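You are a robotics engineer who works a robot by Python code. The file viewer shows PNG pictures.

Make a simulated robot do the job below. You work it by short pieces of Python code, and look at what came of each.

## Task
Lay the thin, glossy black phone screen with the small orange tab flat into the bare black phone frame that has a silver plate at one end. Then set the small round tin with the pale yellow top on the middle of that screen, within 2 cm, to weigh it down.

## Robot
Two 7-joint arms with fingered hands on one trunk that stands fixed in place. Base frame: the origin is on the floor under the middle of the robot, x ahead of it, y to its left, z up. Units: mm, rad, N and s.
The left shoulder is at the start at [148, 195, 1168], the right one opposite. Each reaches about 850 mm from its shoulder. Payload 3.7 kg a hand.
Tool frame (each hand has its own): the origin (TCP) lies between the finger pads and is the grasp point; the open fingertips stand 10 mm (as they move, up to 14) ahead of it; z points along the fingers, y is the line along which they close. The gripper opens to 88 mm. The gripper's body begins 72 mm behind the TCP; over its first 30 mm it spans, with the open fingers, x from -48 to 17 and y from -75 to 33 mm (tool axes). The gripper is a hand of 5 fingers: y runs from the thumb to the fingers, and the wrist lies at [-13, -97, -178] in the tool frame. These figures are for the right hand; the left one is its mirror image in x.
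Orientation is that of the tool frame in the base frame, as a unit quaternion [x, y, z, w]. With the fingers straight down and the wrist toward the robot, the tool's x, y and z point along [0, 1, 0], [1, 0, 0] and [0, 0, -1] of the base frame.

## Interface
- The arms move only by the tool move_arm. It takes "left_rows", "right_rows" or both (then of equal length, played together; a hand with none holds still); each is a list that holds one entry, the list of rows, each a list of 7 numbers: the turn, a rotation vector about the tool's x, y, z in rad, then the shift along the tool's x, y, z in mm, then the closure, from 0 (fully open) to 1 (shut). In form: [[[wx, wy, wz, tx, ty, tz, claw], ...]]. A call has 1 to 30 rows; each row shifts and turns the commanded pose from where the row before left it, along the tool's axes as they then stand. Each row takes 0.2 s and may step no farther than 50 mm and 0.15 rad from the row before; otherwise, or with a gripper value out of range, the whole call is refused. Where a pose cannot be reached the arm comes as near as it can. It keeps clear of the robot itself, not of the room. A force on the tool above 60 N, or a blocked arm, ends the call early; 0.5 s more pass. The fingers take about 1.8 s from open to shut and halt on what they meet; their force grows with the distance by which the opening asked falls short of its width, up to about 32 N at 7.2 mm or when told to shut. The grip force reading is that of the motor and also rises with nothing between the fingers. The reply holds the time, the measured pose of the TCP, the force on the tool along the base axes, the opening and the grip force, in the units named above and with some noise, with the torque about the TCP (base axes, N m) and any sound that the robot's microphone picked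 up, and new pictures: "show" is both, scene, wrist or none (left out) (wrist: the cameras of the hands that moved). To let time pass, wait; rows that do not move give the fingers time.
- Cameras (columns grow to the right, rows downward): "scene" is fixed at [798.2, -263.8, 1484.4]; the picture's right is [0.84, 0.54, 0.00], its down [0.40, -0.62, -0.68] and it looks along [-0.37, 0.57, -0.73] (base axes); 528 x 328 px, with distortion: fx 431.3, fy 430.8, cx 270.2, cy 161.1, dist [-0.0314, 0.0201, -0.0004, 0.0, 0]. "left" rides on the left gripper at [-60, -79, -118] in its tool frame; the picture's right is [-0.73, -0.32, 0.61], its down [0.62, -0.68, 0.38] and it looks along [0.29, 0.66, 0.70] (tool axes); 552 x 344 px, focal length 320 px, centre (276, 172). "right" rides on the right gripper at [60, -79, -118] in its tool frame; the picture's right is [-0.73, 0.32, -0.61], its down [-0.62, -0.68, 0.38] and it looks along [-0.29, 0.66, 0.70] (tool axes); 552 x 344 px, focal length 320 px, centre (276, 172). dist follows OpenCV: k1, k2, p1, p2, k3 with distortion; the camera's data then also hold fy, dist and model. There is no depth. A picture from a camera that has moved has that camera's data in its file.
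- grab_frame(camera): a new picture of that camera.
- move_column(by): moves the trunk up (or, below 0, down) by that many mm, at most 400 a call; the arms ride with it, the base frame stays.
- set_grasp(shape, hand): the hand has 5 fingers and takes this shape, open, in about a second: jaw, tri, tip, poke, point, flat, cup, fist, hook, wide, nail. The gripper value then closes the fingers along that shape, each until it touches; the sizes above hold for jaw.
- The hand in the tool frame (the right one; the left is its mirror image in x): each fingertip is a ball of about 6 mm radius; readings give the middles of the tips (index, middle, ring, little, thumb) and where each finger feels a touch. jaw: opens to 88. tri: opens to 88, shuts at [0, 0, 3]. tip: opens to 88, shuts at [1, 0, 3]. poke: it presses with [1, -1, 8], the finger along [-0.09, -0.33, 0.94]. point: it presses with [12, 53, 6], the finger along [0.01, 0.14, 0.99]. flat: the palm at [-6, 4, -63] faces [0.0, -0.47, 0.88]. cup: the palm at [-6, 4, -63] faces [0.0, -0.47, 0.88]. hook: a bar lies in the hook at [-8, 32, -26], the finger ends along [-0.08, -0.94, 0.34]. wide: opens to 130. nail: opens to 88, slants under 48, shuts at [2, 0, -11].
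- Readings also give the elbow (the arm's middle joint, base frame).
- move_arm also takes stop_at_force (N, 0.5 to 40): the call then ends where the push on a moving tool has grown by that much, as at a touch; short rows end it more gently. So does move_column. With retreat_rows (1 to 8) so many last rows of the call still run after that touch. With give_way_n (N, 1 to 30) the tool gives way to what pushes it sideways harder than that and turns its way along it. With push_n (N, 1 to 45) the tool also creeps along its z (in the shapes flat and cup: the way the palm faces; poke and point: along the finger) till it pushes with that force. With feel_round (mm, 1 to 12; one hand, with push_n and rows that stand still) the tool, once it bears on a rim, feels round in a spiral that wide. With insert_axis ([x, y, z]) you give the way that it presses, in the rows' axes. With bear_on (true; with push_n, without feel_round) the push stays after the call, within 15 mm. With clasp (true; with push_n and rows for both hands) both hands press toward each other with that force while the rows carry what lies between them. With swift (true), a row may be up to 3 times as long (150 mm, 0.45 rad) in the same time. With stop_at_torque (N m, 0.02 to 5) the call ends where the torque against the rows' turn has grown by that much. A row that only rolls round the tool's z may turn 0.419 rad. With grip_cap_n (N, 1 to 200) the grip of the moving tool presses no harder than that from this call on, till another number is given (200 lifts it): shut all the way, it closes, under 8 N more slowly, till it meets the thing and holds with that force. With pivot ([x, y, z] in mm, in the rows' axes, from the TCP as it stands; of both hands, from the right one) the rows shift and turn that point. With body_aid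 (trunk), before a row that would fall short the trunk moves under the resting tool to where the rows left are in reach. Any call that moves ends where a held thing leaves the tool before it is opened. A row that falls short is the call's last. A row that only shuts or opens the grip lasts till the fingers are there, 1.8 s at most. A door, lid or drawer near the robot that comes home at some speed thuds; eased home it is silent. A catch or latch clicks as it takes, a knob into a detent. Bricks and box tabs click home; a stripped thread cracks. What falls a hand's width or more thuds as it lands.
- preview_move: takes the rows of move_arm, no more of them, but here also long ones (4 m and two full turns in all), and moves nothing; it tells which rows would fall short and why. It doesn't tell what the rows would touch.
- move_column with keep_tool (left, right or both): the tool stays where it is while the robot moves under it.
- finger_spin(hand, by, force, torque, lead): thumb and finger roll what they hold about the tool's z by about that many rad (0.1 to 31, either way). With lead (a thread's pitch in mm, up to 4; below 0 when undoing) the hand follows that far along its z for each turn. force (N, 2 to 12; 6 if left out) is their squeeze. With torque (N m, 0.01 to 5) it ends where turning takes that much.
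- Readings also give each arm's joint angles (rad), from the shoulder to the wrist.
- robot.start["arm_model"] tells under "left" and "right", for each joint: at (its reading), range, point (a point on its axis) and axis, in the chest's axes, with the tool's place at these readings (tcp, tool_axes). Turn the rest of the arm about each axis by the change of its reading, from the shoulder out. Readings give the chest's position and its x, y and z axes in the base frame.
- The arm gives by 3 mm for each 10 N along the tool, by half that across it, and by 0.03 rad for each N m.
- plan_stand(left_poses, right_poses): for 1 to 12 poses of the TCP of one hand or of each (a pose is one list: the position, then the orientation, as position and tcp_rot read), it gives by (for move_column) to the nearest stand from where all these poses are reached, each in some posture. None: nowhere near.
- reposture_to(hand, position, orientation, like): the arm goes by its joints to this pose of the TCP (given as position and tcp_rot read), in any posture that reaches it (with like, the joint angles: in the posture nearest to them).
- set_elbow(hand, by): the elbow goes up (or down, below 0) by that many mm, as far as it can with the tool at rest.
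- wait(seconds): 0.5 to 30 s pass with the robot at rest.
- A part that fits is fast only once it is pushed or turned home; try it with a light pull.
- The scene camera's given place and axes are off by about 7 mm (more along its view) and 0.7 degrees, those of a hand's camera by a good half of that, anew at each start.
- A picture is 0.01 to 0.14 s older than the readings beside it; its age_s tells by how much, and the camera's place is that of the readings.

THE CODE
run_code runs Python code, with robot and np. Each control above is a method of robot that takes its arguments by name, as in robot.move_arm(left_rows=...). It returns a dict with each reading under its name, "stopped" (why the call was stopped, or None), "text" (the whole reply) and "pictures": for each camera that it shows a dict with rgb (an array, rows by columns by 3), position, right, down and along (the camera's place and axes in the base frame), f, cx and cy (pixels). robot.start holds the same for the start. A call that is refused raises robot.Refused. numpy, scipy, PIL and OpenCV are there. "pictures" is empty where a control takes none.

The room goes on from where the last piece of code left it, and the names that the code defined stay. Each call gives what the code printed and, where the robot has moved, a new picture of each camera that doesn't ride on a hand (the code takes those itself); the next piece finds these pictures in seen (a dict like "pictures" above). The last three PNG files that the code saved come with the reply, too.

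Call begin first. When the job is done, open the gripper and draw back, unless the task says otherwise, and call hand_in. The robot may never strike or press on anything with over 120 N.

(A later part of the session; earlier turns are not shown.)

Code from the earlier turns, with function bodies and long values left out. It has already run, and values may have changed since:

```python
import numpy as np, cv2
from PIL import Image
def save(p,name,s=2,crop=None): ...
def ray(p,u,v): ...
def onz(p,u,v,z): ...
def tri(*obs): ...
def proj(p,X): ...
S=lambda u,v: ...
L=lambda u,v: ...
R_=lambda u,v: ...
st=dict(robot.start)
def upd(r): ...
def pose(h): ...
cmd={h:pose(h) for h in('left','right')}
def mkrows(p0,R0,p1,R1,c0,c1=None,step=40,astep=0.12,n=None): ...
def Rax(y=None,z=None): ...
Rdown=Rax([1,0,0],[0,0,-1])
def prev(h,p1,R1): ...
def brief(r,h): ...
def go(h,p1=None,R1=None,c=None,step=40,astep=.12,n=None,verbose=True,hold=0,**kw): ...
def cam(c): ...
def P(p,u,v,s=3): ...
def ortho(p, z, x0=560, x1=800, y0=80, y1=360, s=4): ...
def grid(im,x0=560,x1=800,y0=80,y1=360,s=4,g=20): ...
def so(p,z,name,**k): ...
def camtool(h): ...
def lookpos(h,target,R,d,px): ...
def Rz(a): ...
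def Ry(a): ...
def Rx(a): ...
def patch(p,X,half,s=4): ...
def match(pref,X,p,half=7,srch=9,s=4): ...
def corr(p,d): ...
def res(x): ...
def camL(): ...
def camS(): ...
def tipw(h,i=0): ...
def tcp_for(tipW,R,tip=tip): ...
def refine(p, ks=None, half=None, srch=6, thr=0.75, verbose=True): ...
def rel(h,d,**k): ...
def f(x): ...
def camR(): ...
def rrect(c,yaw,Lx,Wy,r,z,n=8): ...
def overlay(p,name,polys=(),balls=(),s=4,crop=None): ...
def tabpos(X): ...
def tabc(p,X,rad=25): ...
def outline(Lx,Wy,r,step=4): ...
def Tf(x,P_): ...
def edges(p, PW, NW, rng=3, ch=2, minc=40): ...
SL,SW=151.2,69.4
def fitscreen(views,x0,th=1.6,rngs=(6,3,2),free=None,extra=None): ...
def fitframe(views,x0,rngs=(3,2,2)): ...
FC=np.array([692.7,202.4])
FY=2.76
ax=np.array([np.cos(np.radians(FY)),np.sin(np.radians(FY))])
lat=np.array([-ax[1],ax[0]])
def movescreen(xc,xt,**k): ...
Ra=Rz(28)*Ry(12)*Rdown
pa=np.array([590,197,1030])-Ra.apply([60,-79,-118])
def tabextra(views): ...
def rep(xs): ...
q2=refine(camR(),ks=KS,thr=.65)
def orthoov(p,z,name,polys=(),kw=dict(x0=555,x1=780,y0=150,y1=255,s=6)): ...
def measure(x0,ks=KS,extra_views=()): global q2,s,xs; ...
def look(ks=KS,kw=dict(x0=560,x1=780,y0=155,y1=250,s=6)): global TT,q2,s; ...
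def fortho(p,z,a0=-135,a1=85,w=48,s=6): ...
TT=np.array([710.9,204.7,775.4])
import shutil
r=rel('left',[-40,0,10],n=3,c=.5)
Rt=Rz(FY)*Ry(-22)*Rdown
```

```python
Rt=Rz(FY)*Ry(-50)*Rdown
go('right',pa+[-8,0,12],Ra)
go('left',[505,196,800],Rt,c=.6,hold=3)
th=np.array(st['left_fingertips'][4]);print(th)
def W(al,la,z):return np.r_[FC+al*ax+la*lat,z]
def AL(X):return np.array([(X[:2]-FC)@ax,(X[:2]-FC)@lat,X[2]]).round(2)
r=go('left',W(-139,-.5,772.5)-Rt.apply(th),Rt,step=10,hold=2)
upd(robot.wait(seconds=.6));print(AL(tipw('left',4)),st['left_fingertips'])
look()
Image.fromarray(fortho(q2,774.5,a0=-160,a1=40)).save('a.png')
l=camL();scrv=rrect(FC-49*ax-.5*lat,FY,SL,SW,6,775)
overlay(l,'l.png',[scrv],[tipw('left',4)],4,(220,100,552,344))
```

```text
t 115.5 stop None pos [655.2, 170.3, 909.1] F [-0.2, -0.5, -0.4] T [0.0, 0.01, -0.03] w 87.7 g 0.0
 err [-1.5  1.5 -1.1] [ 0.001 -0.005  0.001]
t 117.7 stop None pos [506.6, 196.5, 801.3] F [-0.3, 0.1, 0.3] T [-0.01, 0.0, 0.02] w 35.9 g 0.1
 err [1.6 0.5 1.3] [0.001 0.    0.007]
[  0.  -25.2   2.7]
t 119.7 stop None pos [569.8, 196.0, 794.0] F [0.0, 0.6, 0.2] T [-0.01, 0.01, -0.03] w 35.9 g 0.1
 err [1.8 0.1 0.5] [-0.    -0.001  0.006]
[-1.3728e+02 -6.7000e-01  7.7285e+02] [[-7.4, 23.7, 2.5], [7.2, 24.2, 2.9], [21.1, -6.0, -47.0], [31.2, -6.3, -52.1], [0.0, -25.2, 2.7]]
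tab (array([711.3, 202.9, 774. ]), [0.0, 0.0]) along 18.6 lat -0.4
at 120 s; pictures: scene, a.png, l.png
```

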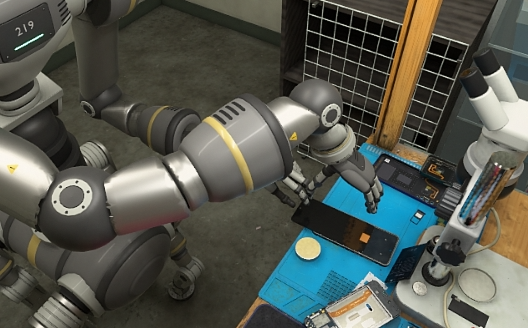

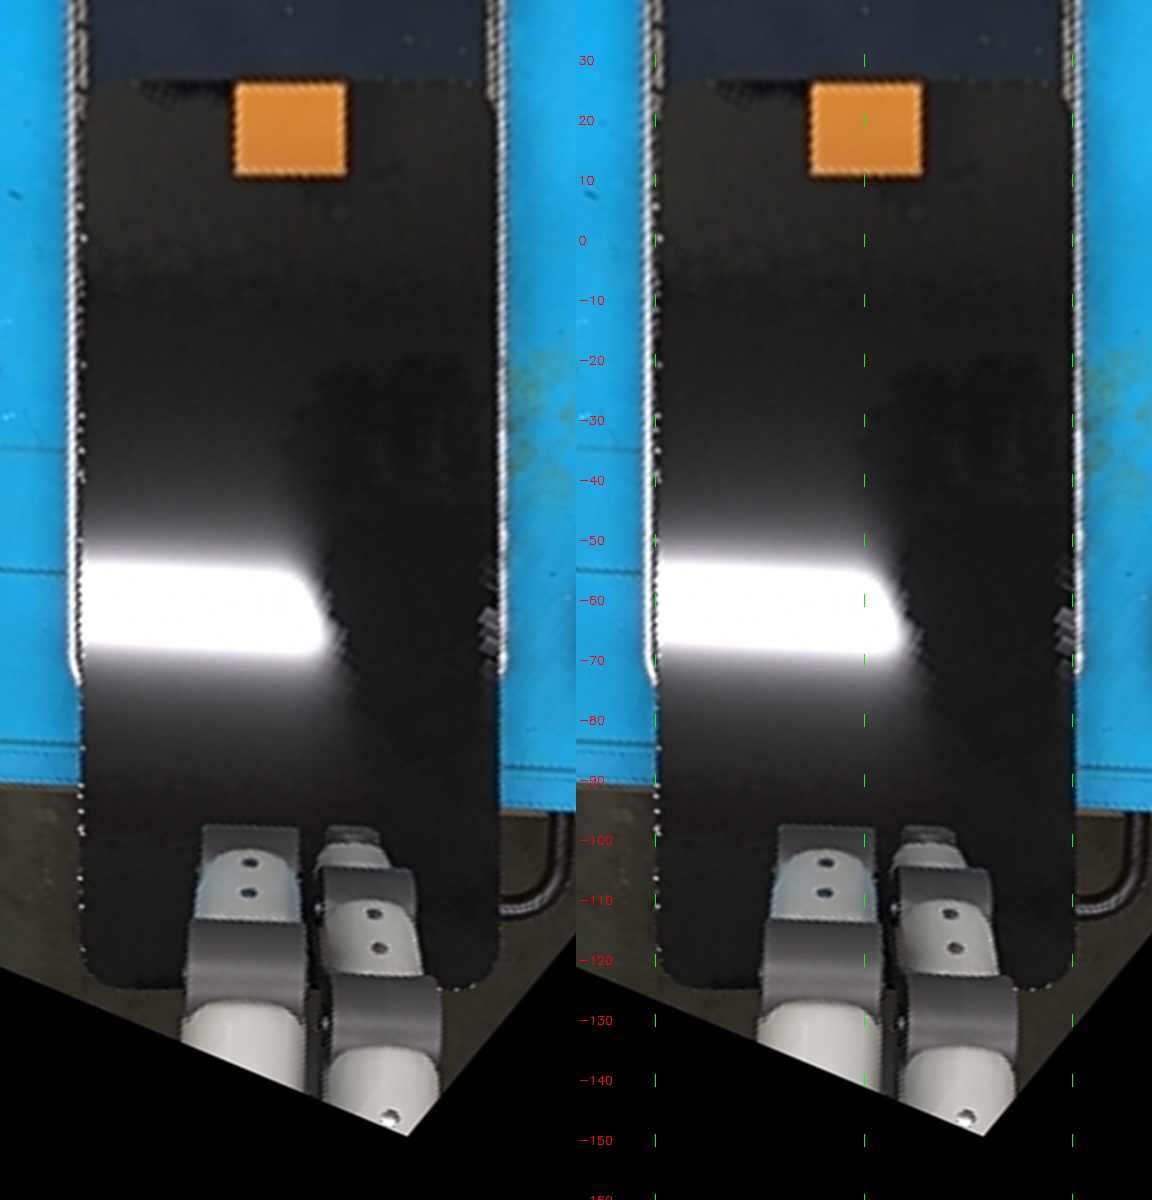

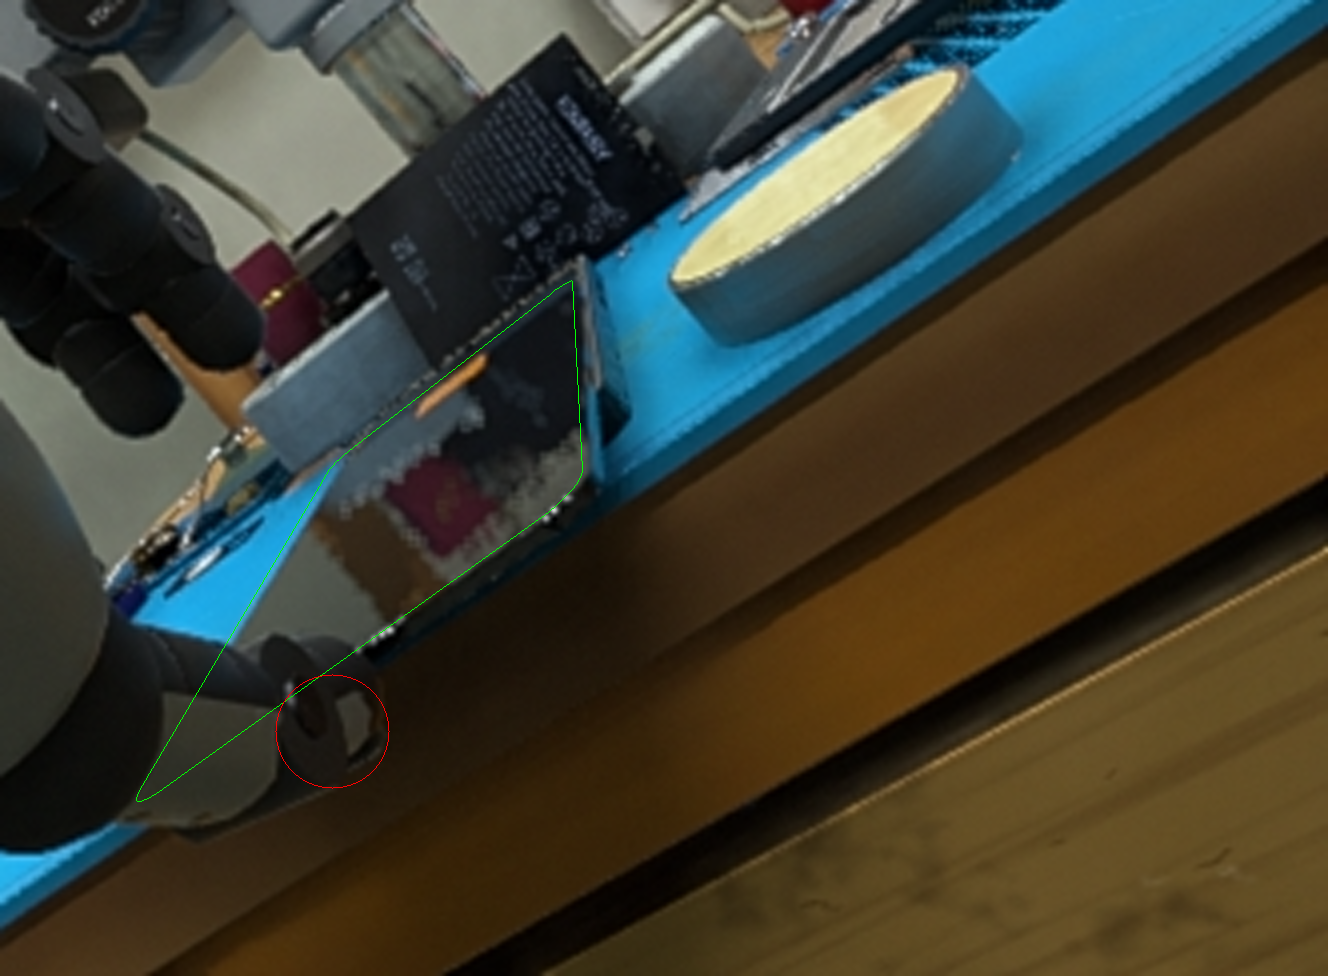

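```python
def relf(al,la,z,**k):return go('left',cmd['left'][0]+np.r_[al*ax+la*lat,z],**k)
relf(2,1.3,-1,n=2,verbose=False)
r=relf(17,0,0,n=12,stop_at_force=3);print(AL(tipw('left',4)),r.get('left_touch'))
upd(robot.wait(seconds=.5));TT=TT+[12,0,0];look()
```

```text
t 124.0 stop None pos [589.4, 199.0, 792.3] F [-0.6, -1.1, -0.3] T [0.0, 0.02, -0.03] w 35.9 g 0.0
 err [ 2.5  0.9 -0.2] [-0.    -0.001  0.006]
[-117.46    1.48  771.25] None
tab (array([725.3, 203.7, 773.5]), [0.0, 0.0]) along 32.62 lat -0.27
at 124 s; pictures: scene, a.png
```

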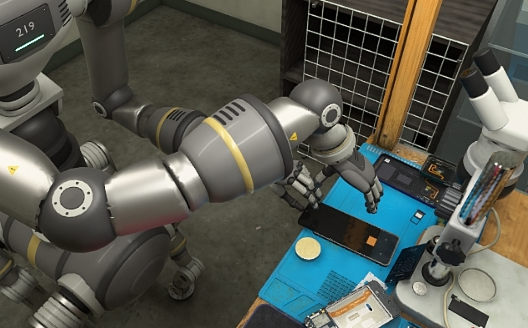

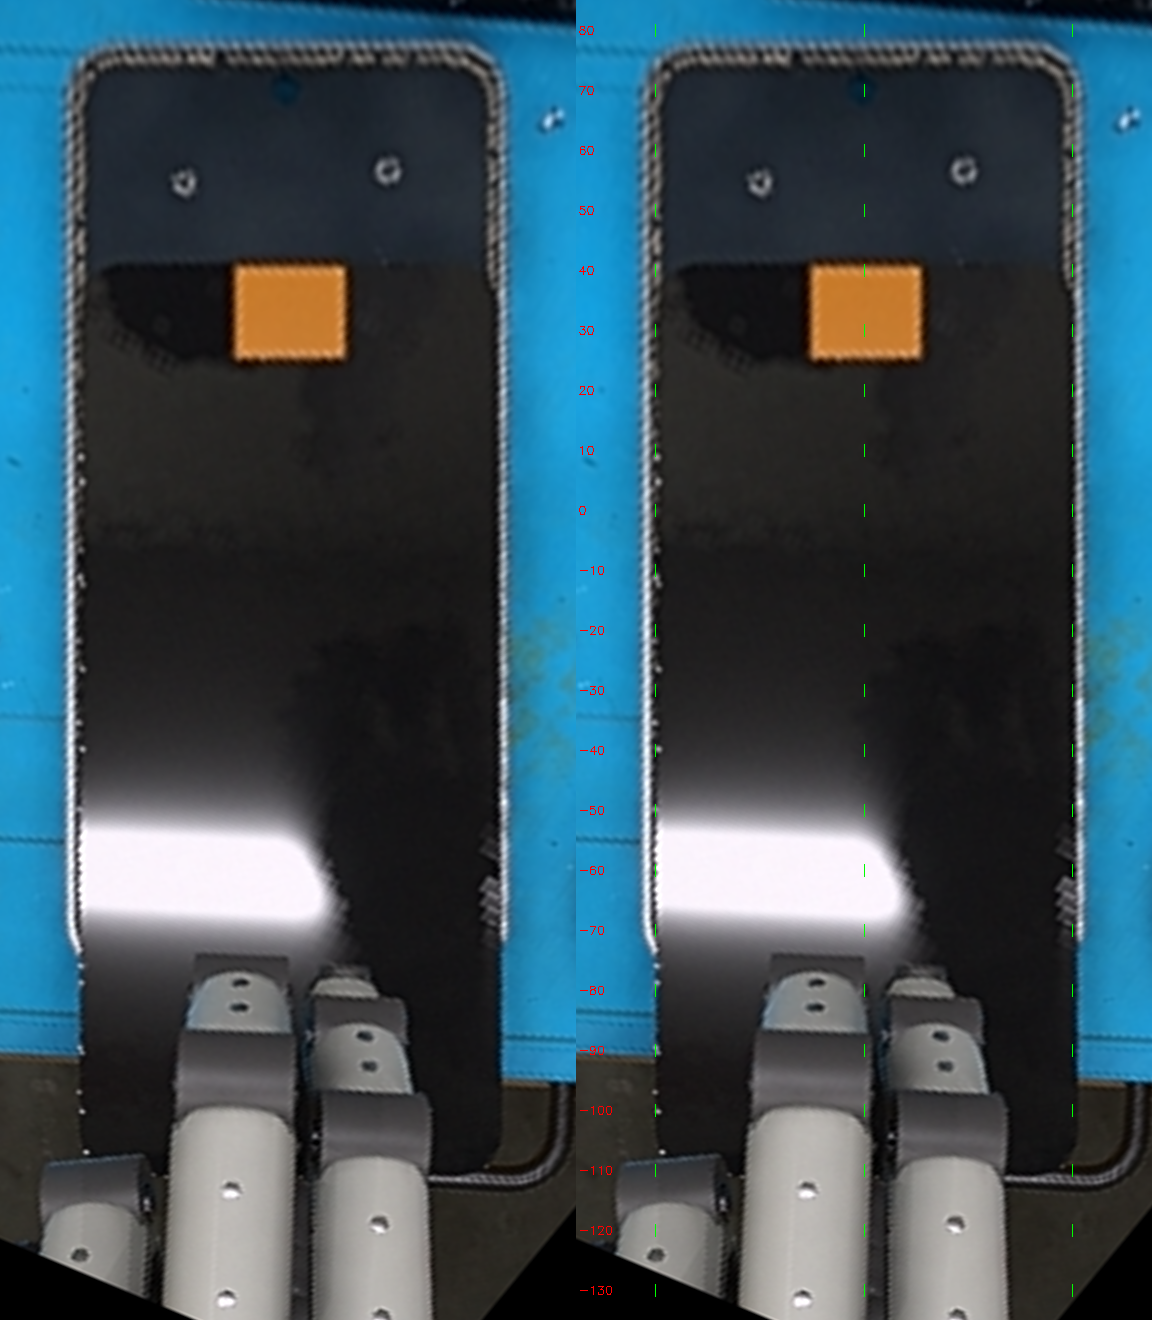

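```python
r=relf(15,0,.7,n=12,stop_at_force=3);print(AL(tipw('left',4)),r.get('left_touch'))
upd(robot.wait(seconds=.5));TT=TT+[15,0,0];look(ks=['dot','tin','sim','plate','grid'])
```

```text
t 127.2 stop None pos [602.5, 199.0, 794.8] F [0.5, -0.1, -0.5] T [0.02, 0.0, -0.01] w 35.9 g 0.0
 err [0.6 0.2 1.6] [-0.    -0.001  0.006]
[-104.37    0.85  773.75] None
tab (array([740.1, 204.5, 772.7]), [0.1, 0.1]) along 47.45 lat -0.18
at 128 s; pictures: scene, a.png
```

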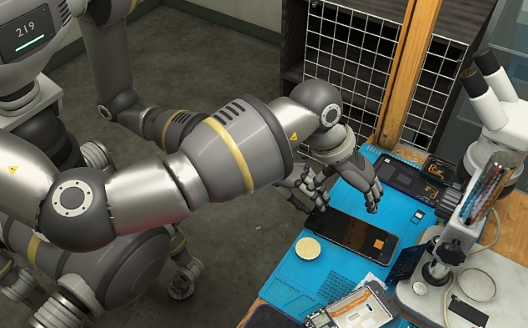

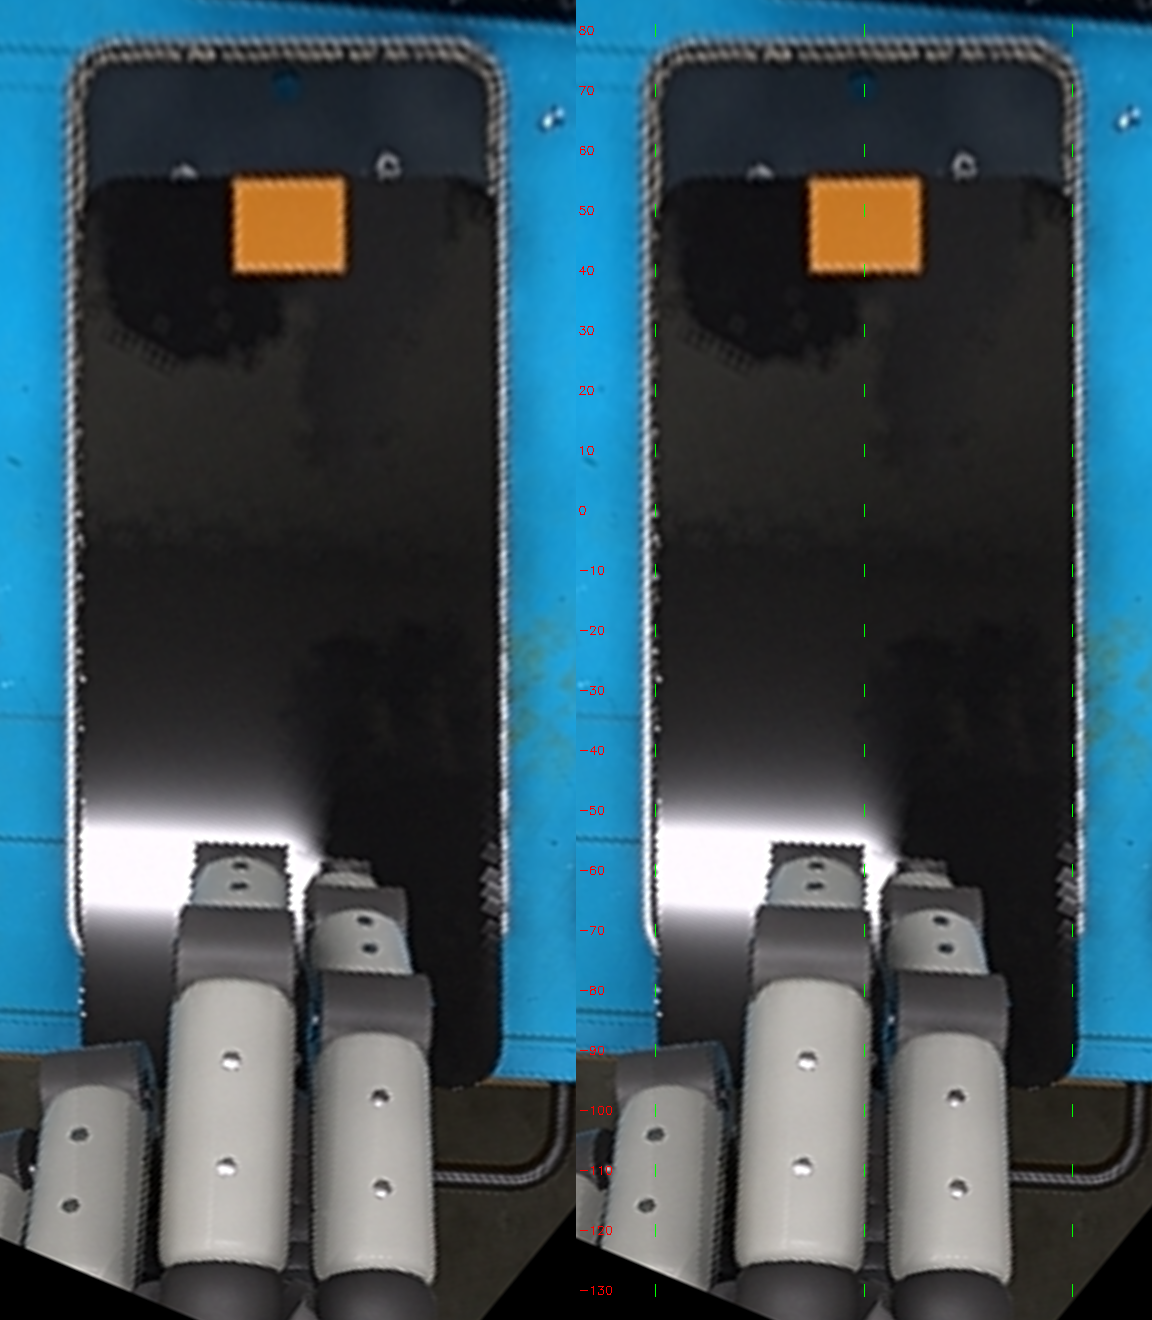

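```python
KS2=['dot','tin','sim','plate','grid']
r=relf(13,.9,0,n=12,stop_at_force=3);print(AL(tipw('left',4)),r.get('left_touch'))
upd(robot.wait(seconds=.5));TT=TT+[13,0,0];look(ks=KS2)
l=camL();save(l,'l.png',4,(220,100,552,344))
```

```text
t 130.3 stop None pos [616.1, 201.9, 793.6] F [-0.6, -0.1, -0.3] T [-0.02, 0.0, 0.0] w 35.9 g 0.0
 err [1.3 1.6 0.4] [-0.    -0.001  0.006]
[-90.65   3.09 772.55] None
tab (array([752.3, 205.1, 773.2]), [0.0, 0.0]) along 59.66 lat -0.17
at 131 s; pictures: scene, a.png, l.png
```

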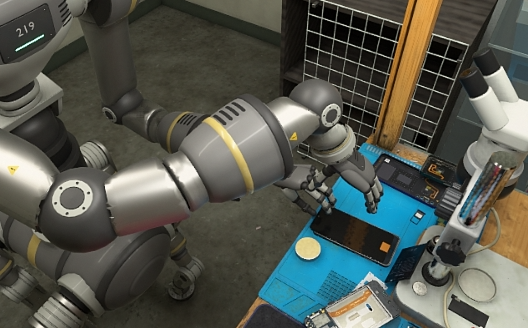

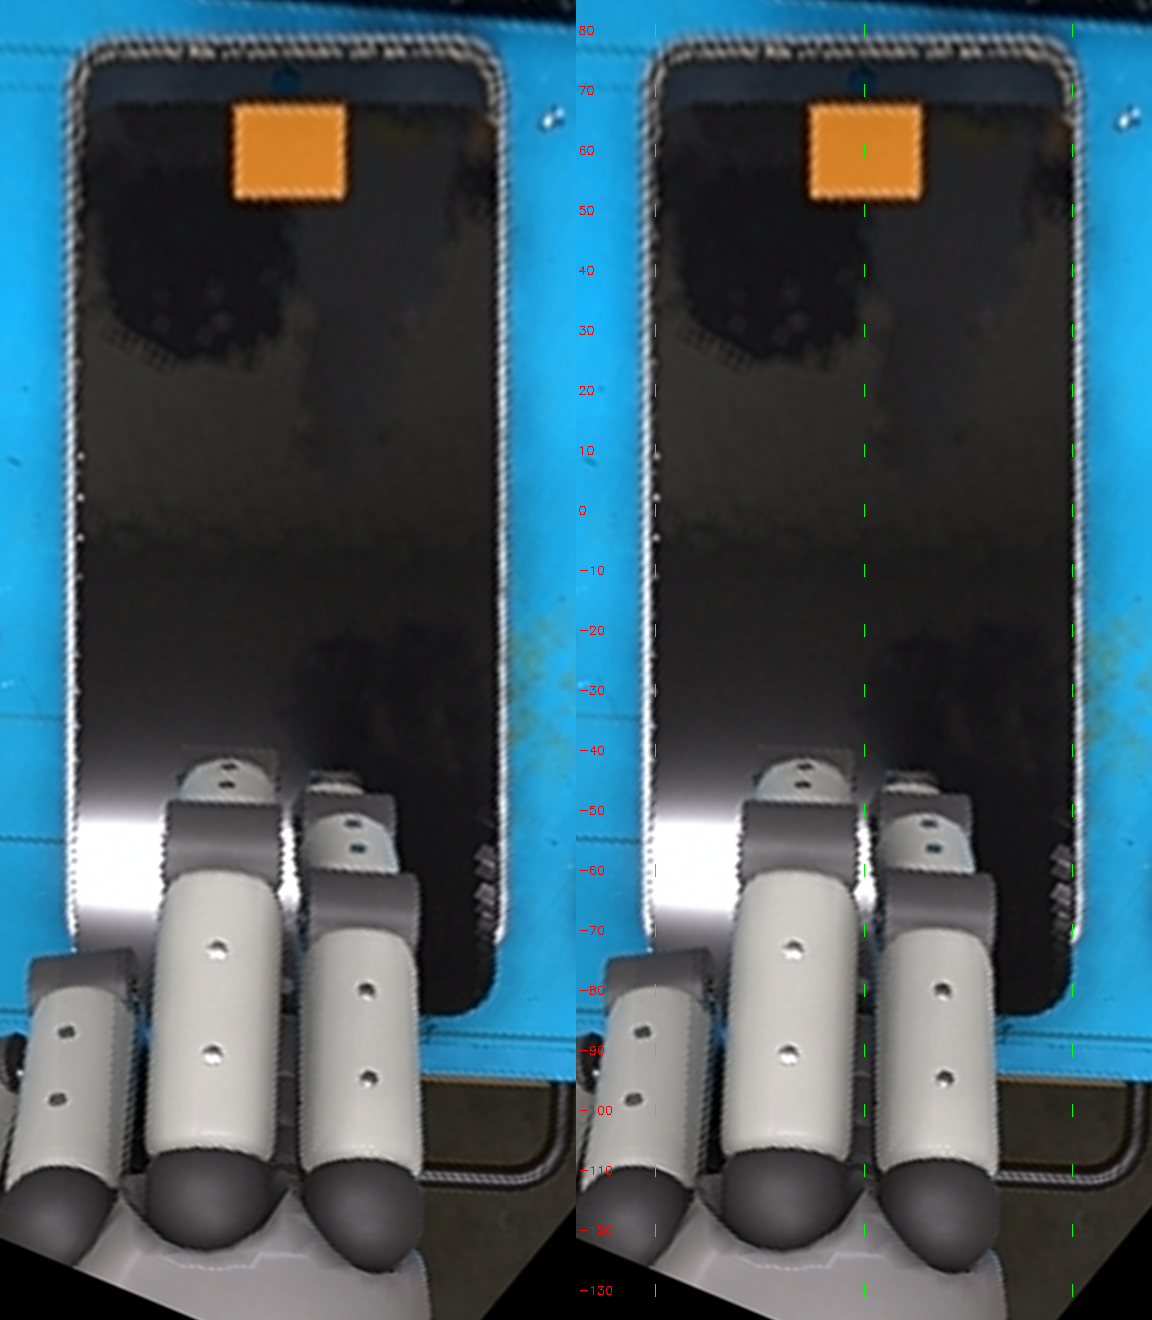

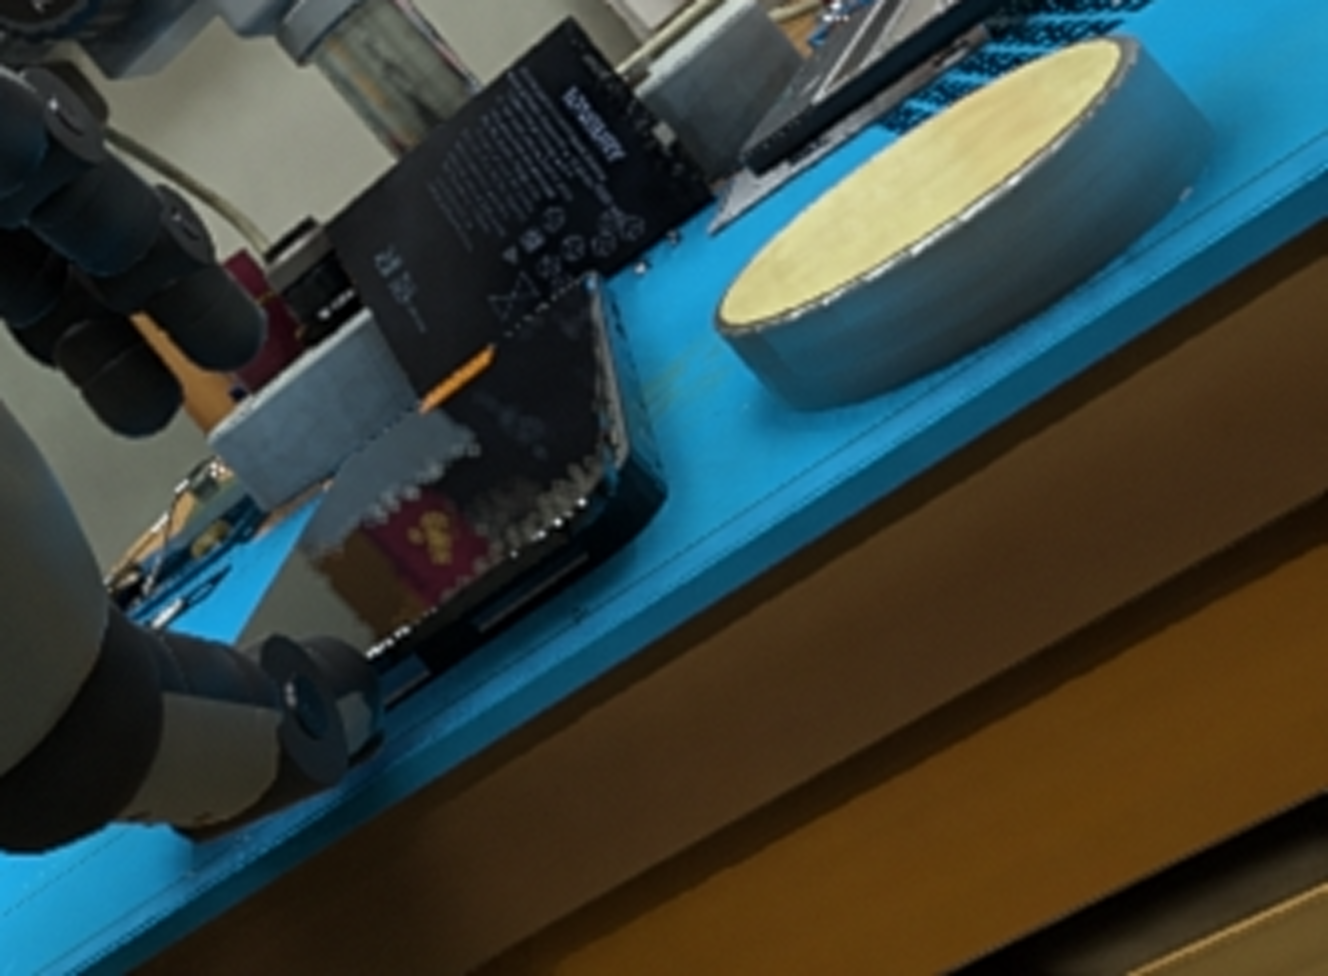

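```python
relf(-2,0,0,n=2,verbose=False);relf(0,-.3,2.3,n=2,verbose=False)
r=relf(8.5,0,0,n=10,stop_at_force=3);print(AL(tipw('left',4)),r.get('left_touch'))
upd(robot.wait(seconds=.5));TT=TT+[6,0,0];look(ks=KS2)
l=camL();save(l,'l.png',4,(220,100,552,344))
```

```text
t 134.4 stop None pos [621.5, 201.7, 794.2] F [-0.7, -0.3, -0.4] T [0.0, 0.02, -0.02] w 35.9 g 0.1
 err [ 0.2  1.3 -1.3] [-0.    -0.001  0.006]
[-85.26   2.63 773.15] None
tab (array([758.8, 205.3, 773. ]), [0.1, 0.1]) along 66.16 lat -0.29
at 135 s; pictures: scene, a.png, l.png
```

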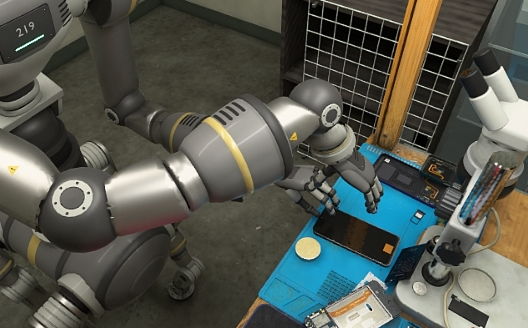

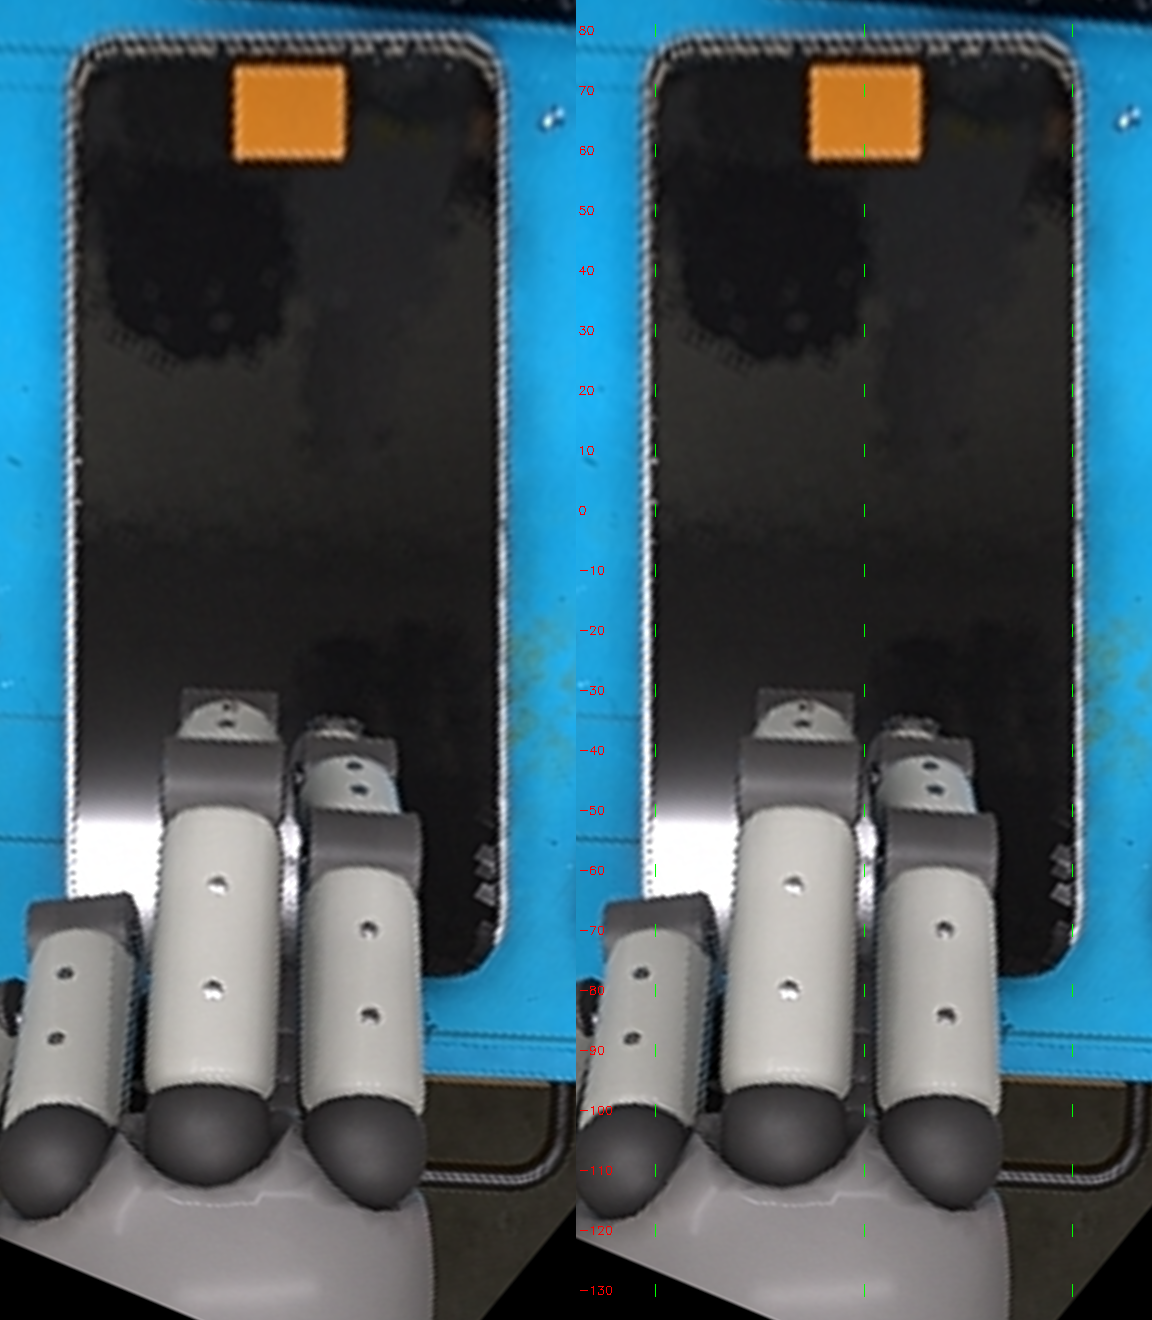

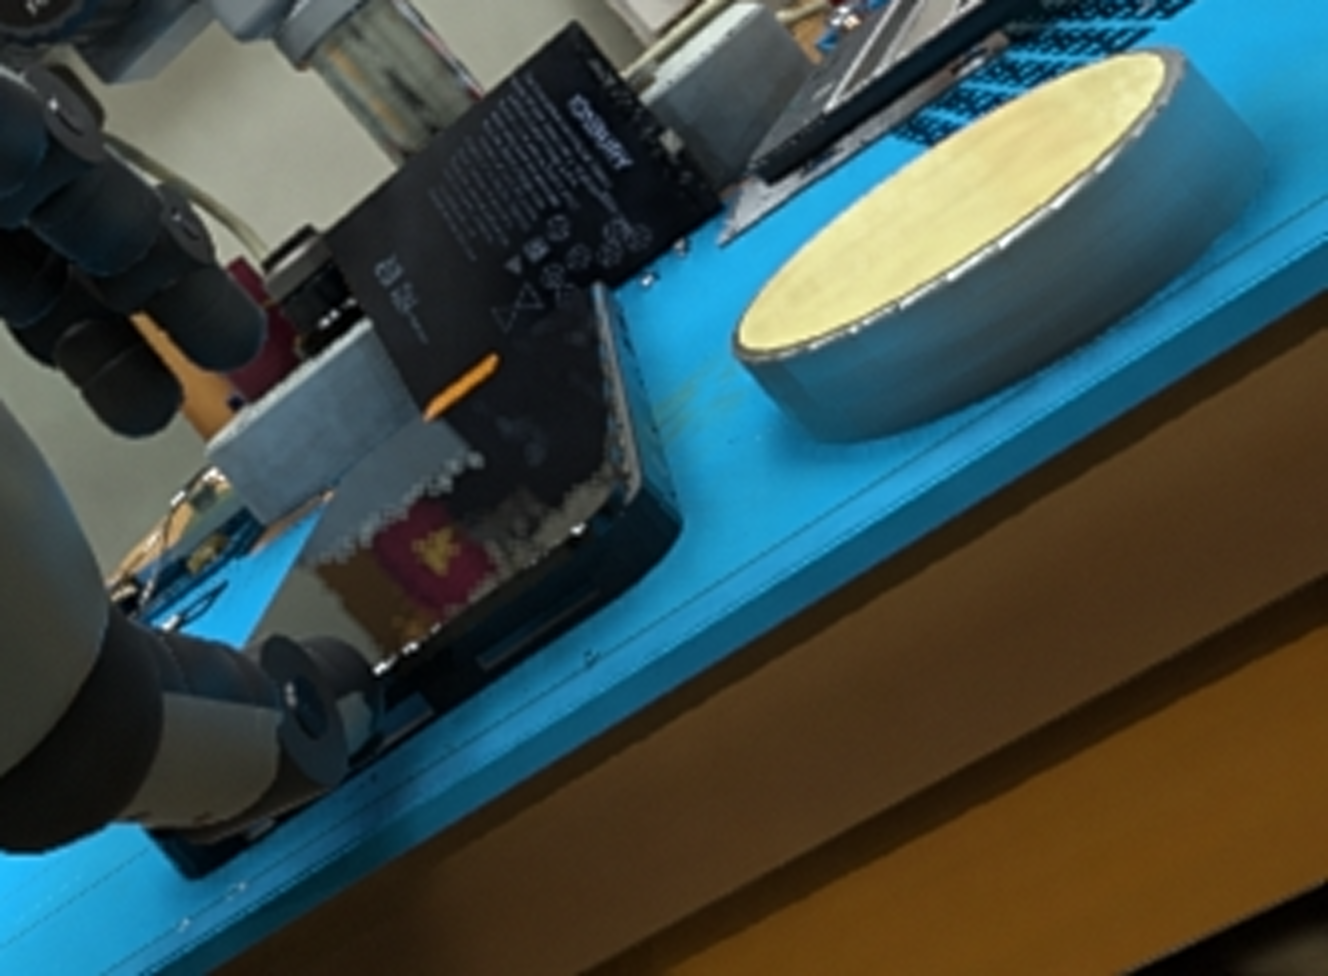

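```python
relf(-1.5,0,0,n=2,verbose=False);relf(0,-.3,1.2,n=2,verbose=False)
r=relf(4.2,0,0,n=8,stop_at_force=2.5);print(AL(tipw('left',4)),r.get('left_touch'))
upd(robot.wait(seconds=.5));TT=TT+[2,0,0];look(ks=KS2)
l=camL();save(l,'l.png',4,(220,100,552,344))
```

```text
t 137.9 stop None pos [624.8, 201.7, 796.0] F [0.5, 0.3, -0.6] T [0.0, 0.01, 0.0] w 35.9 g 0.0
 err [ 0.7  1.5 -0.7] [-0.    -0.001  0.006]
[-81.97   2.47 774.95] None
tab (array([760.8, 205.4, 773.1]), [0.0, 0.0]) along 68.17 lat -0.28
at 138 s; pictures: scene, a.png, l.png
```

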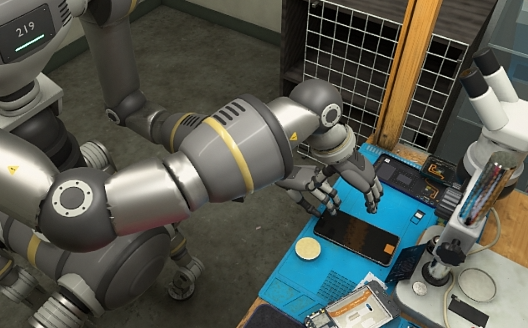

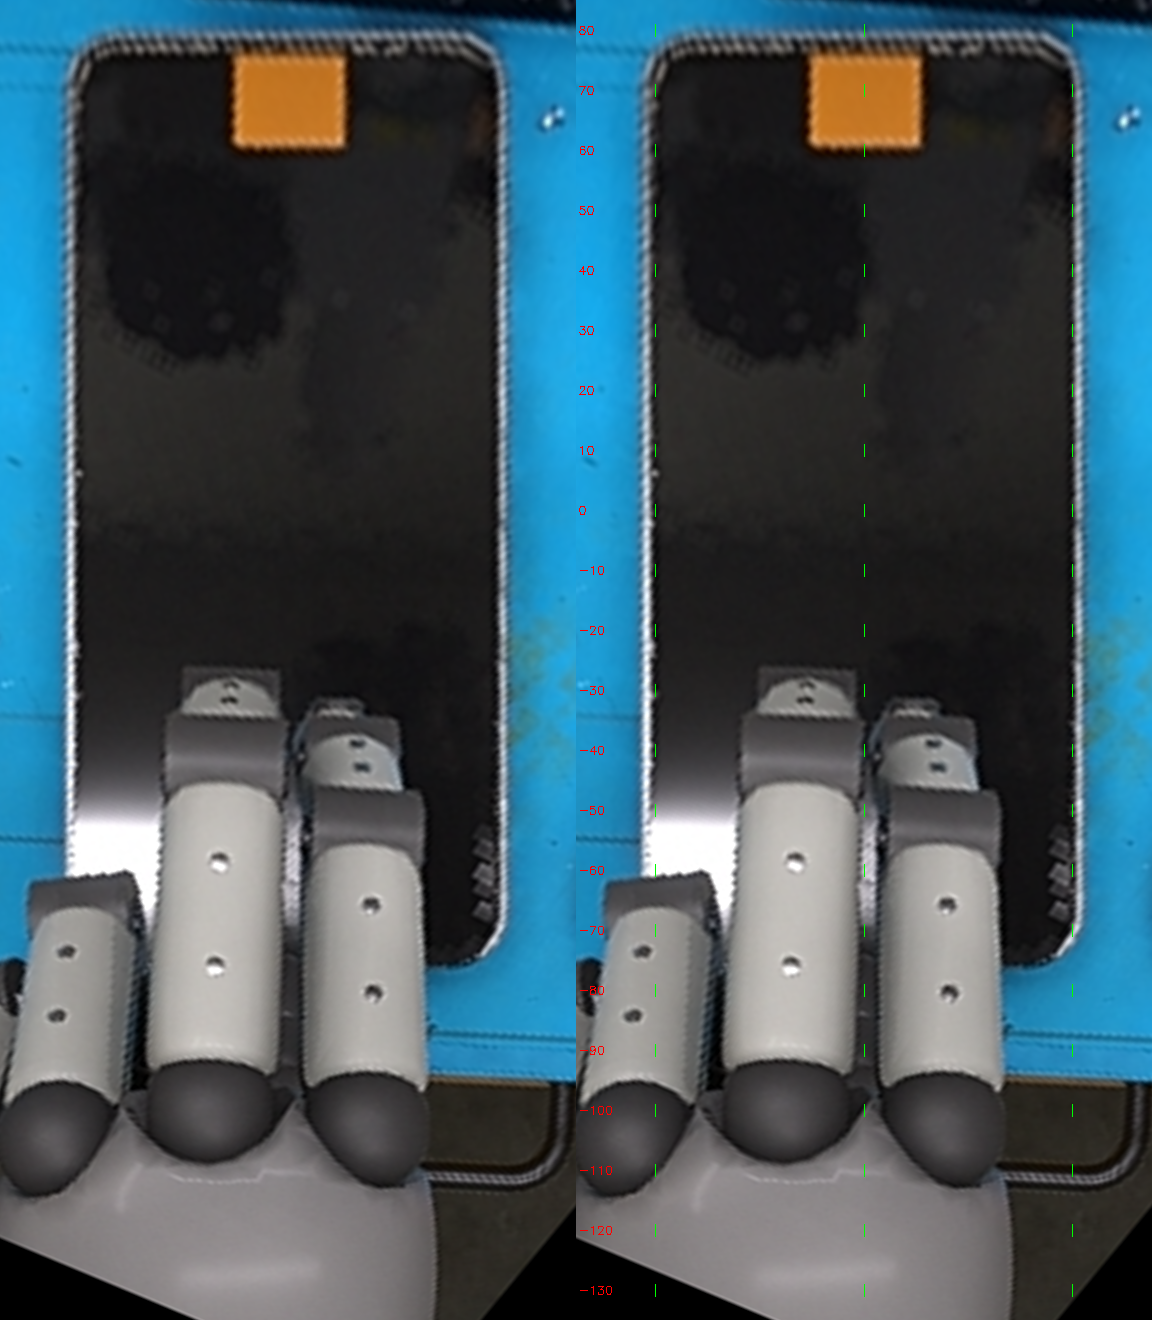

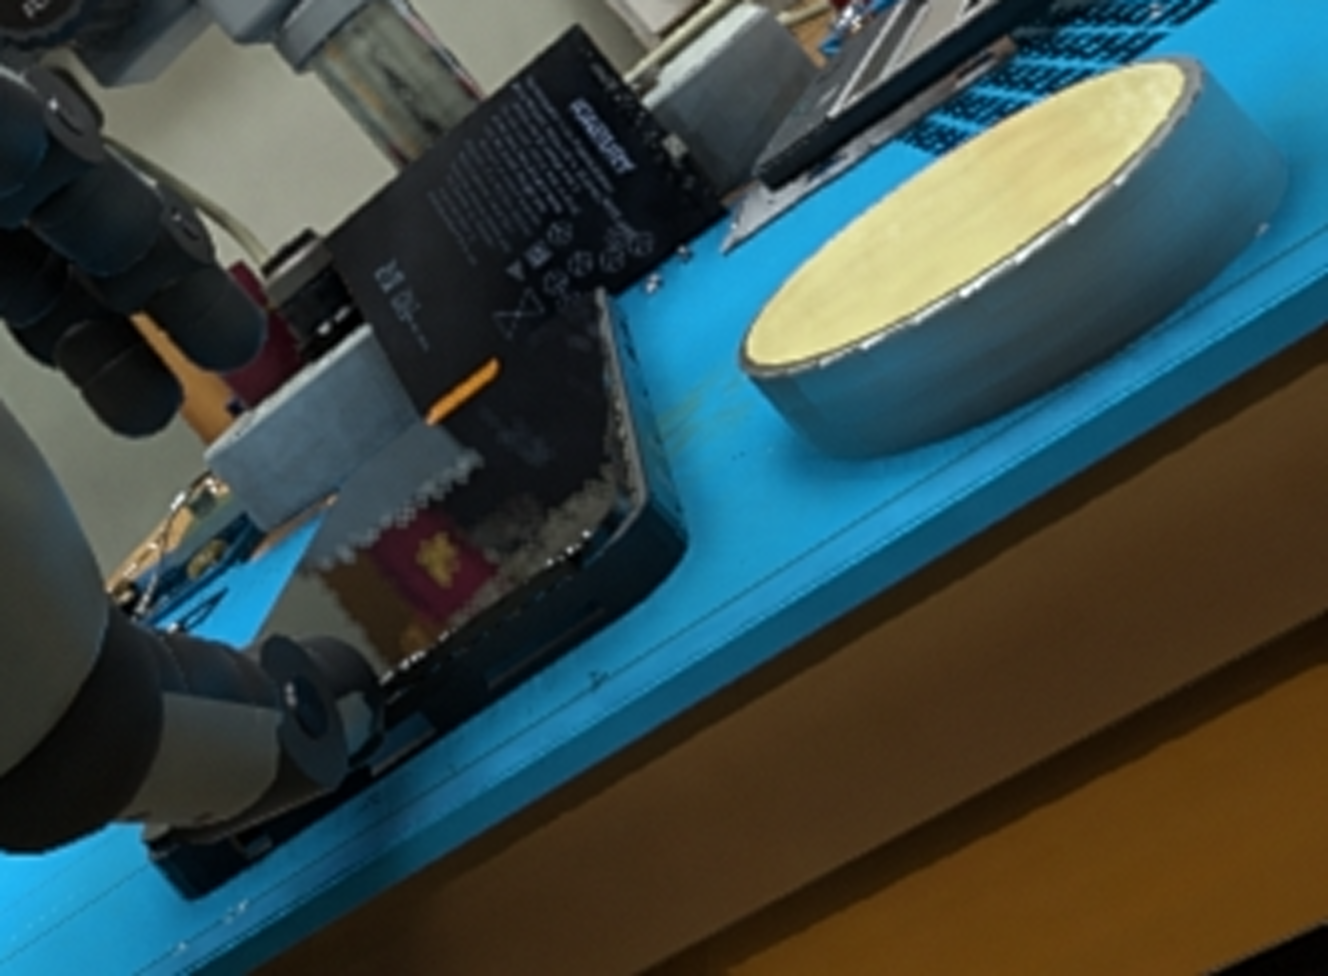

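```python
r=relf(1.4,0,0,n=4,stop_at_force=2.5);print(AL(tipw('left',4)),r.get('left_touch'))
upd(robot.wait(seconds=.5));TT=TT+[1,0,0];look(ks=KS2)
l=camL();save(l,'l.png',4,(220,100,552,344))
```

```text
t 139.4 stop None pos [626.0, 201.3, 796.8] F [0.8, -0.7, 0.0] T [-0.04, 0.01, 0.02] w 35.9 g 0.0
 err [0.5 1.  0.1] [-0.001 -0.003  0.004]
[-80.75   2.03 775.72] [None, None, None, None, [4.5, -25.4, 9.1]]
tab (array([762.3, 205.5, 773. ]), [0.1, 0.1]) along 69.67 lat -0.26
at 140 s; pictures: scene, a.png, l.png
```

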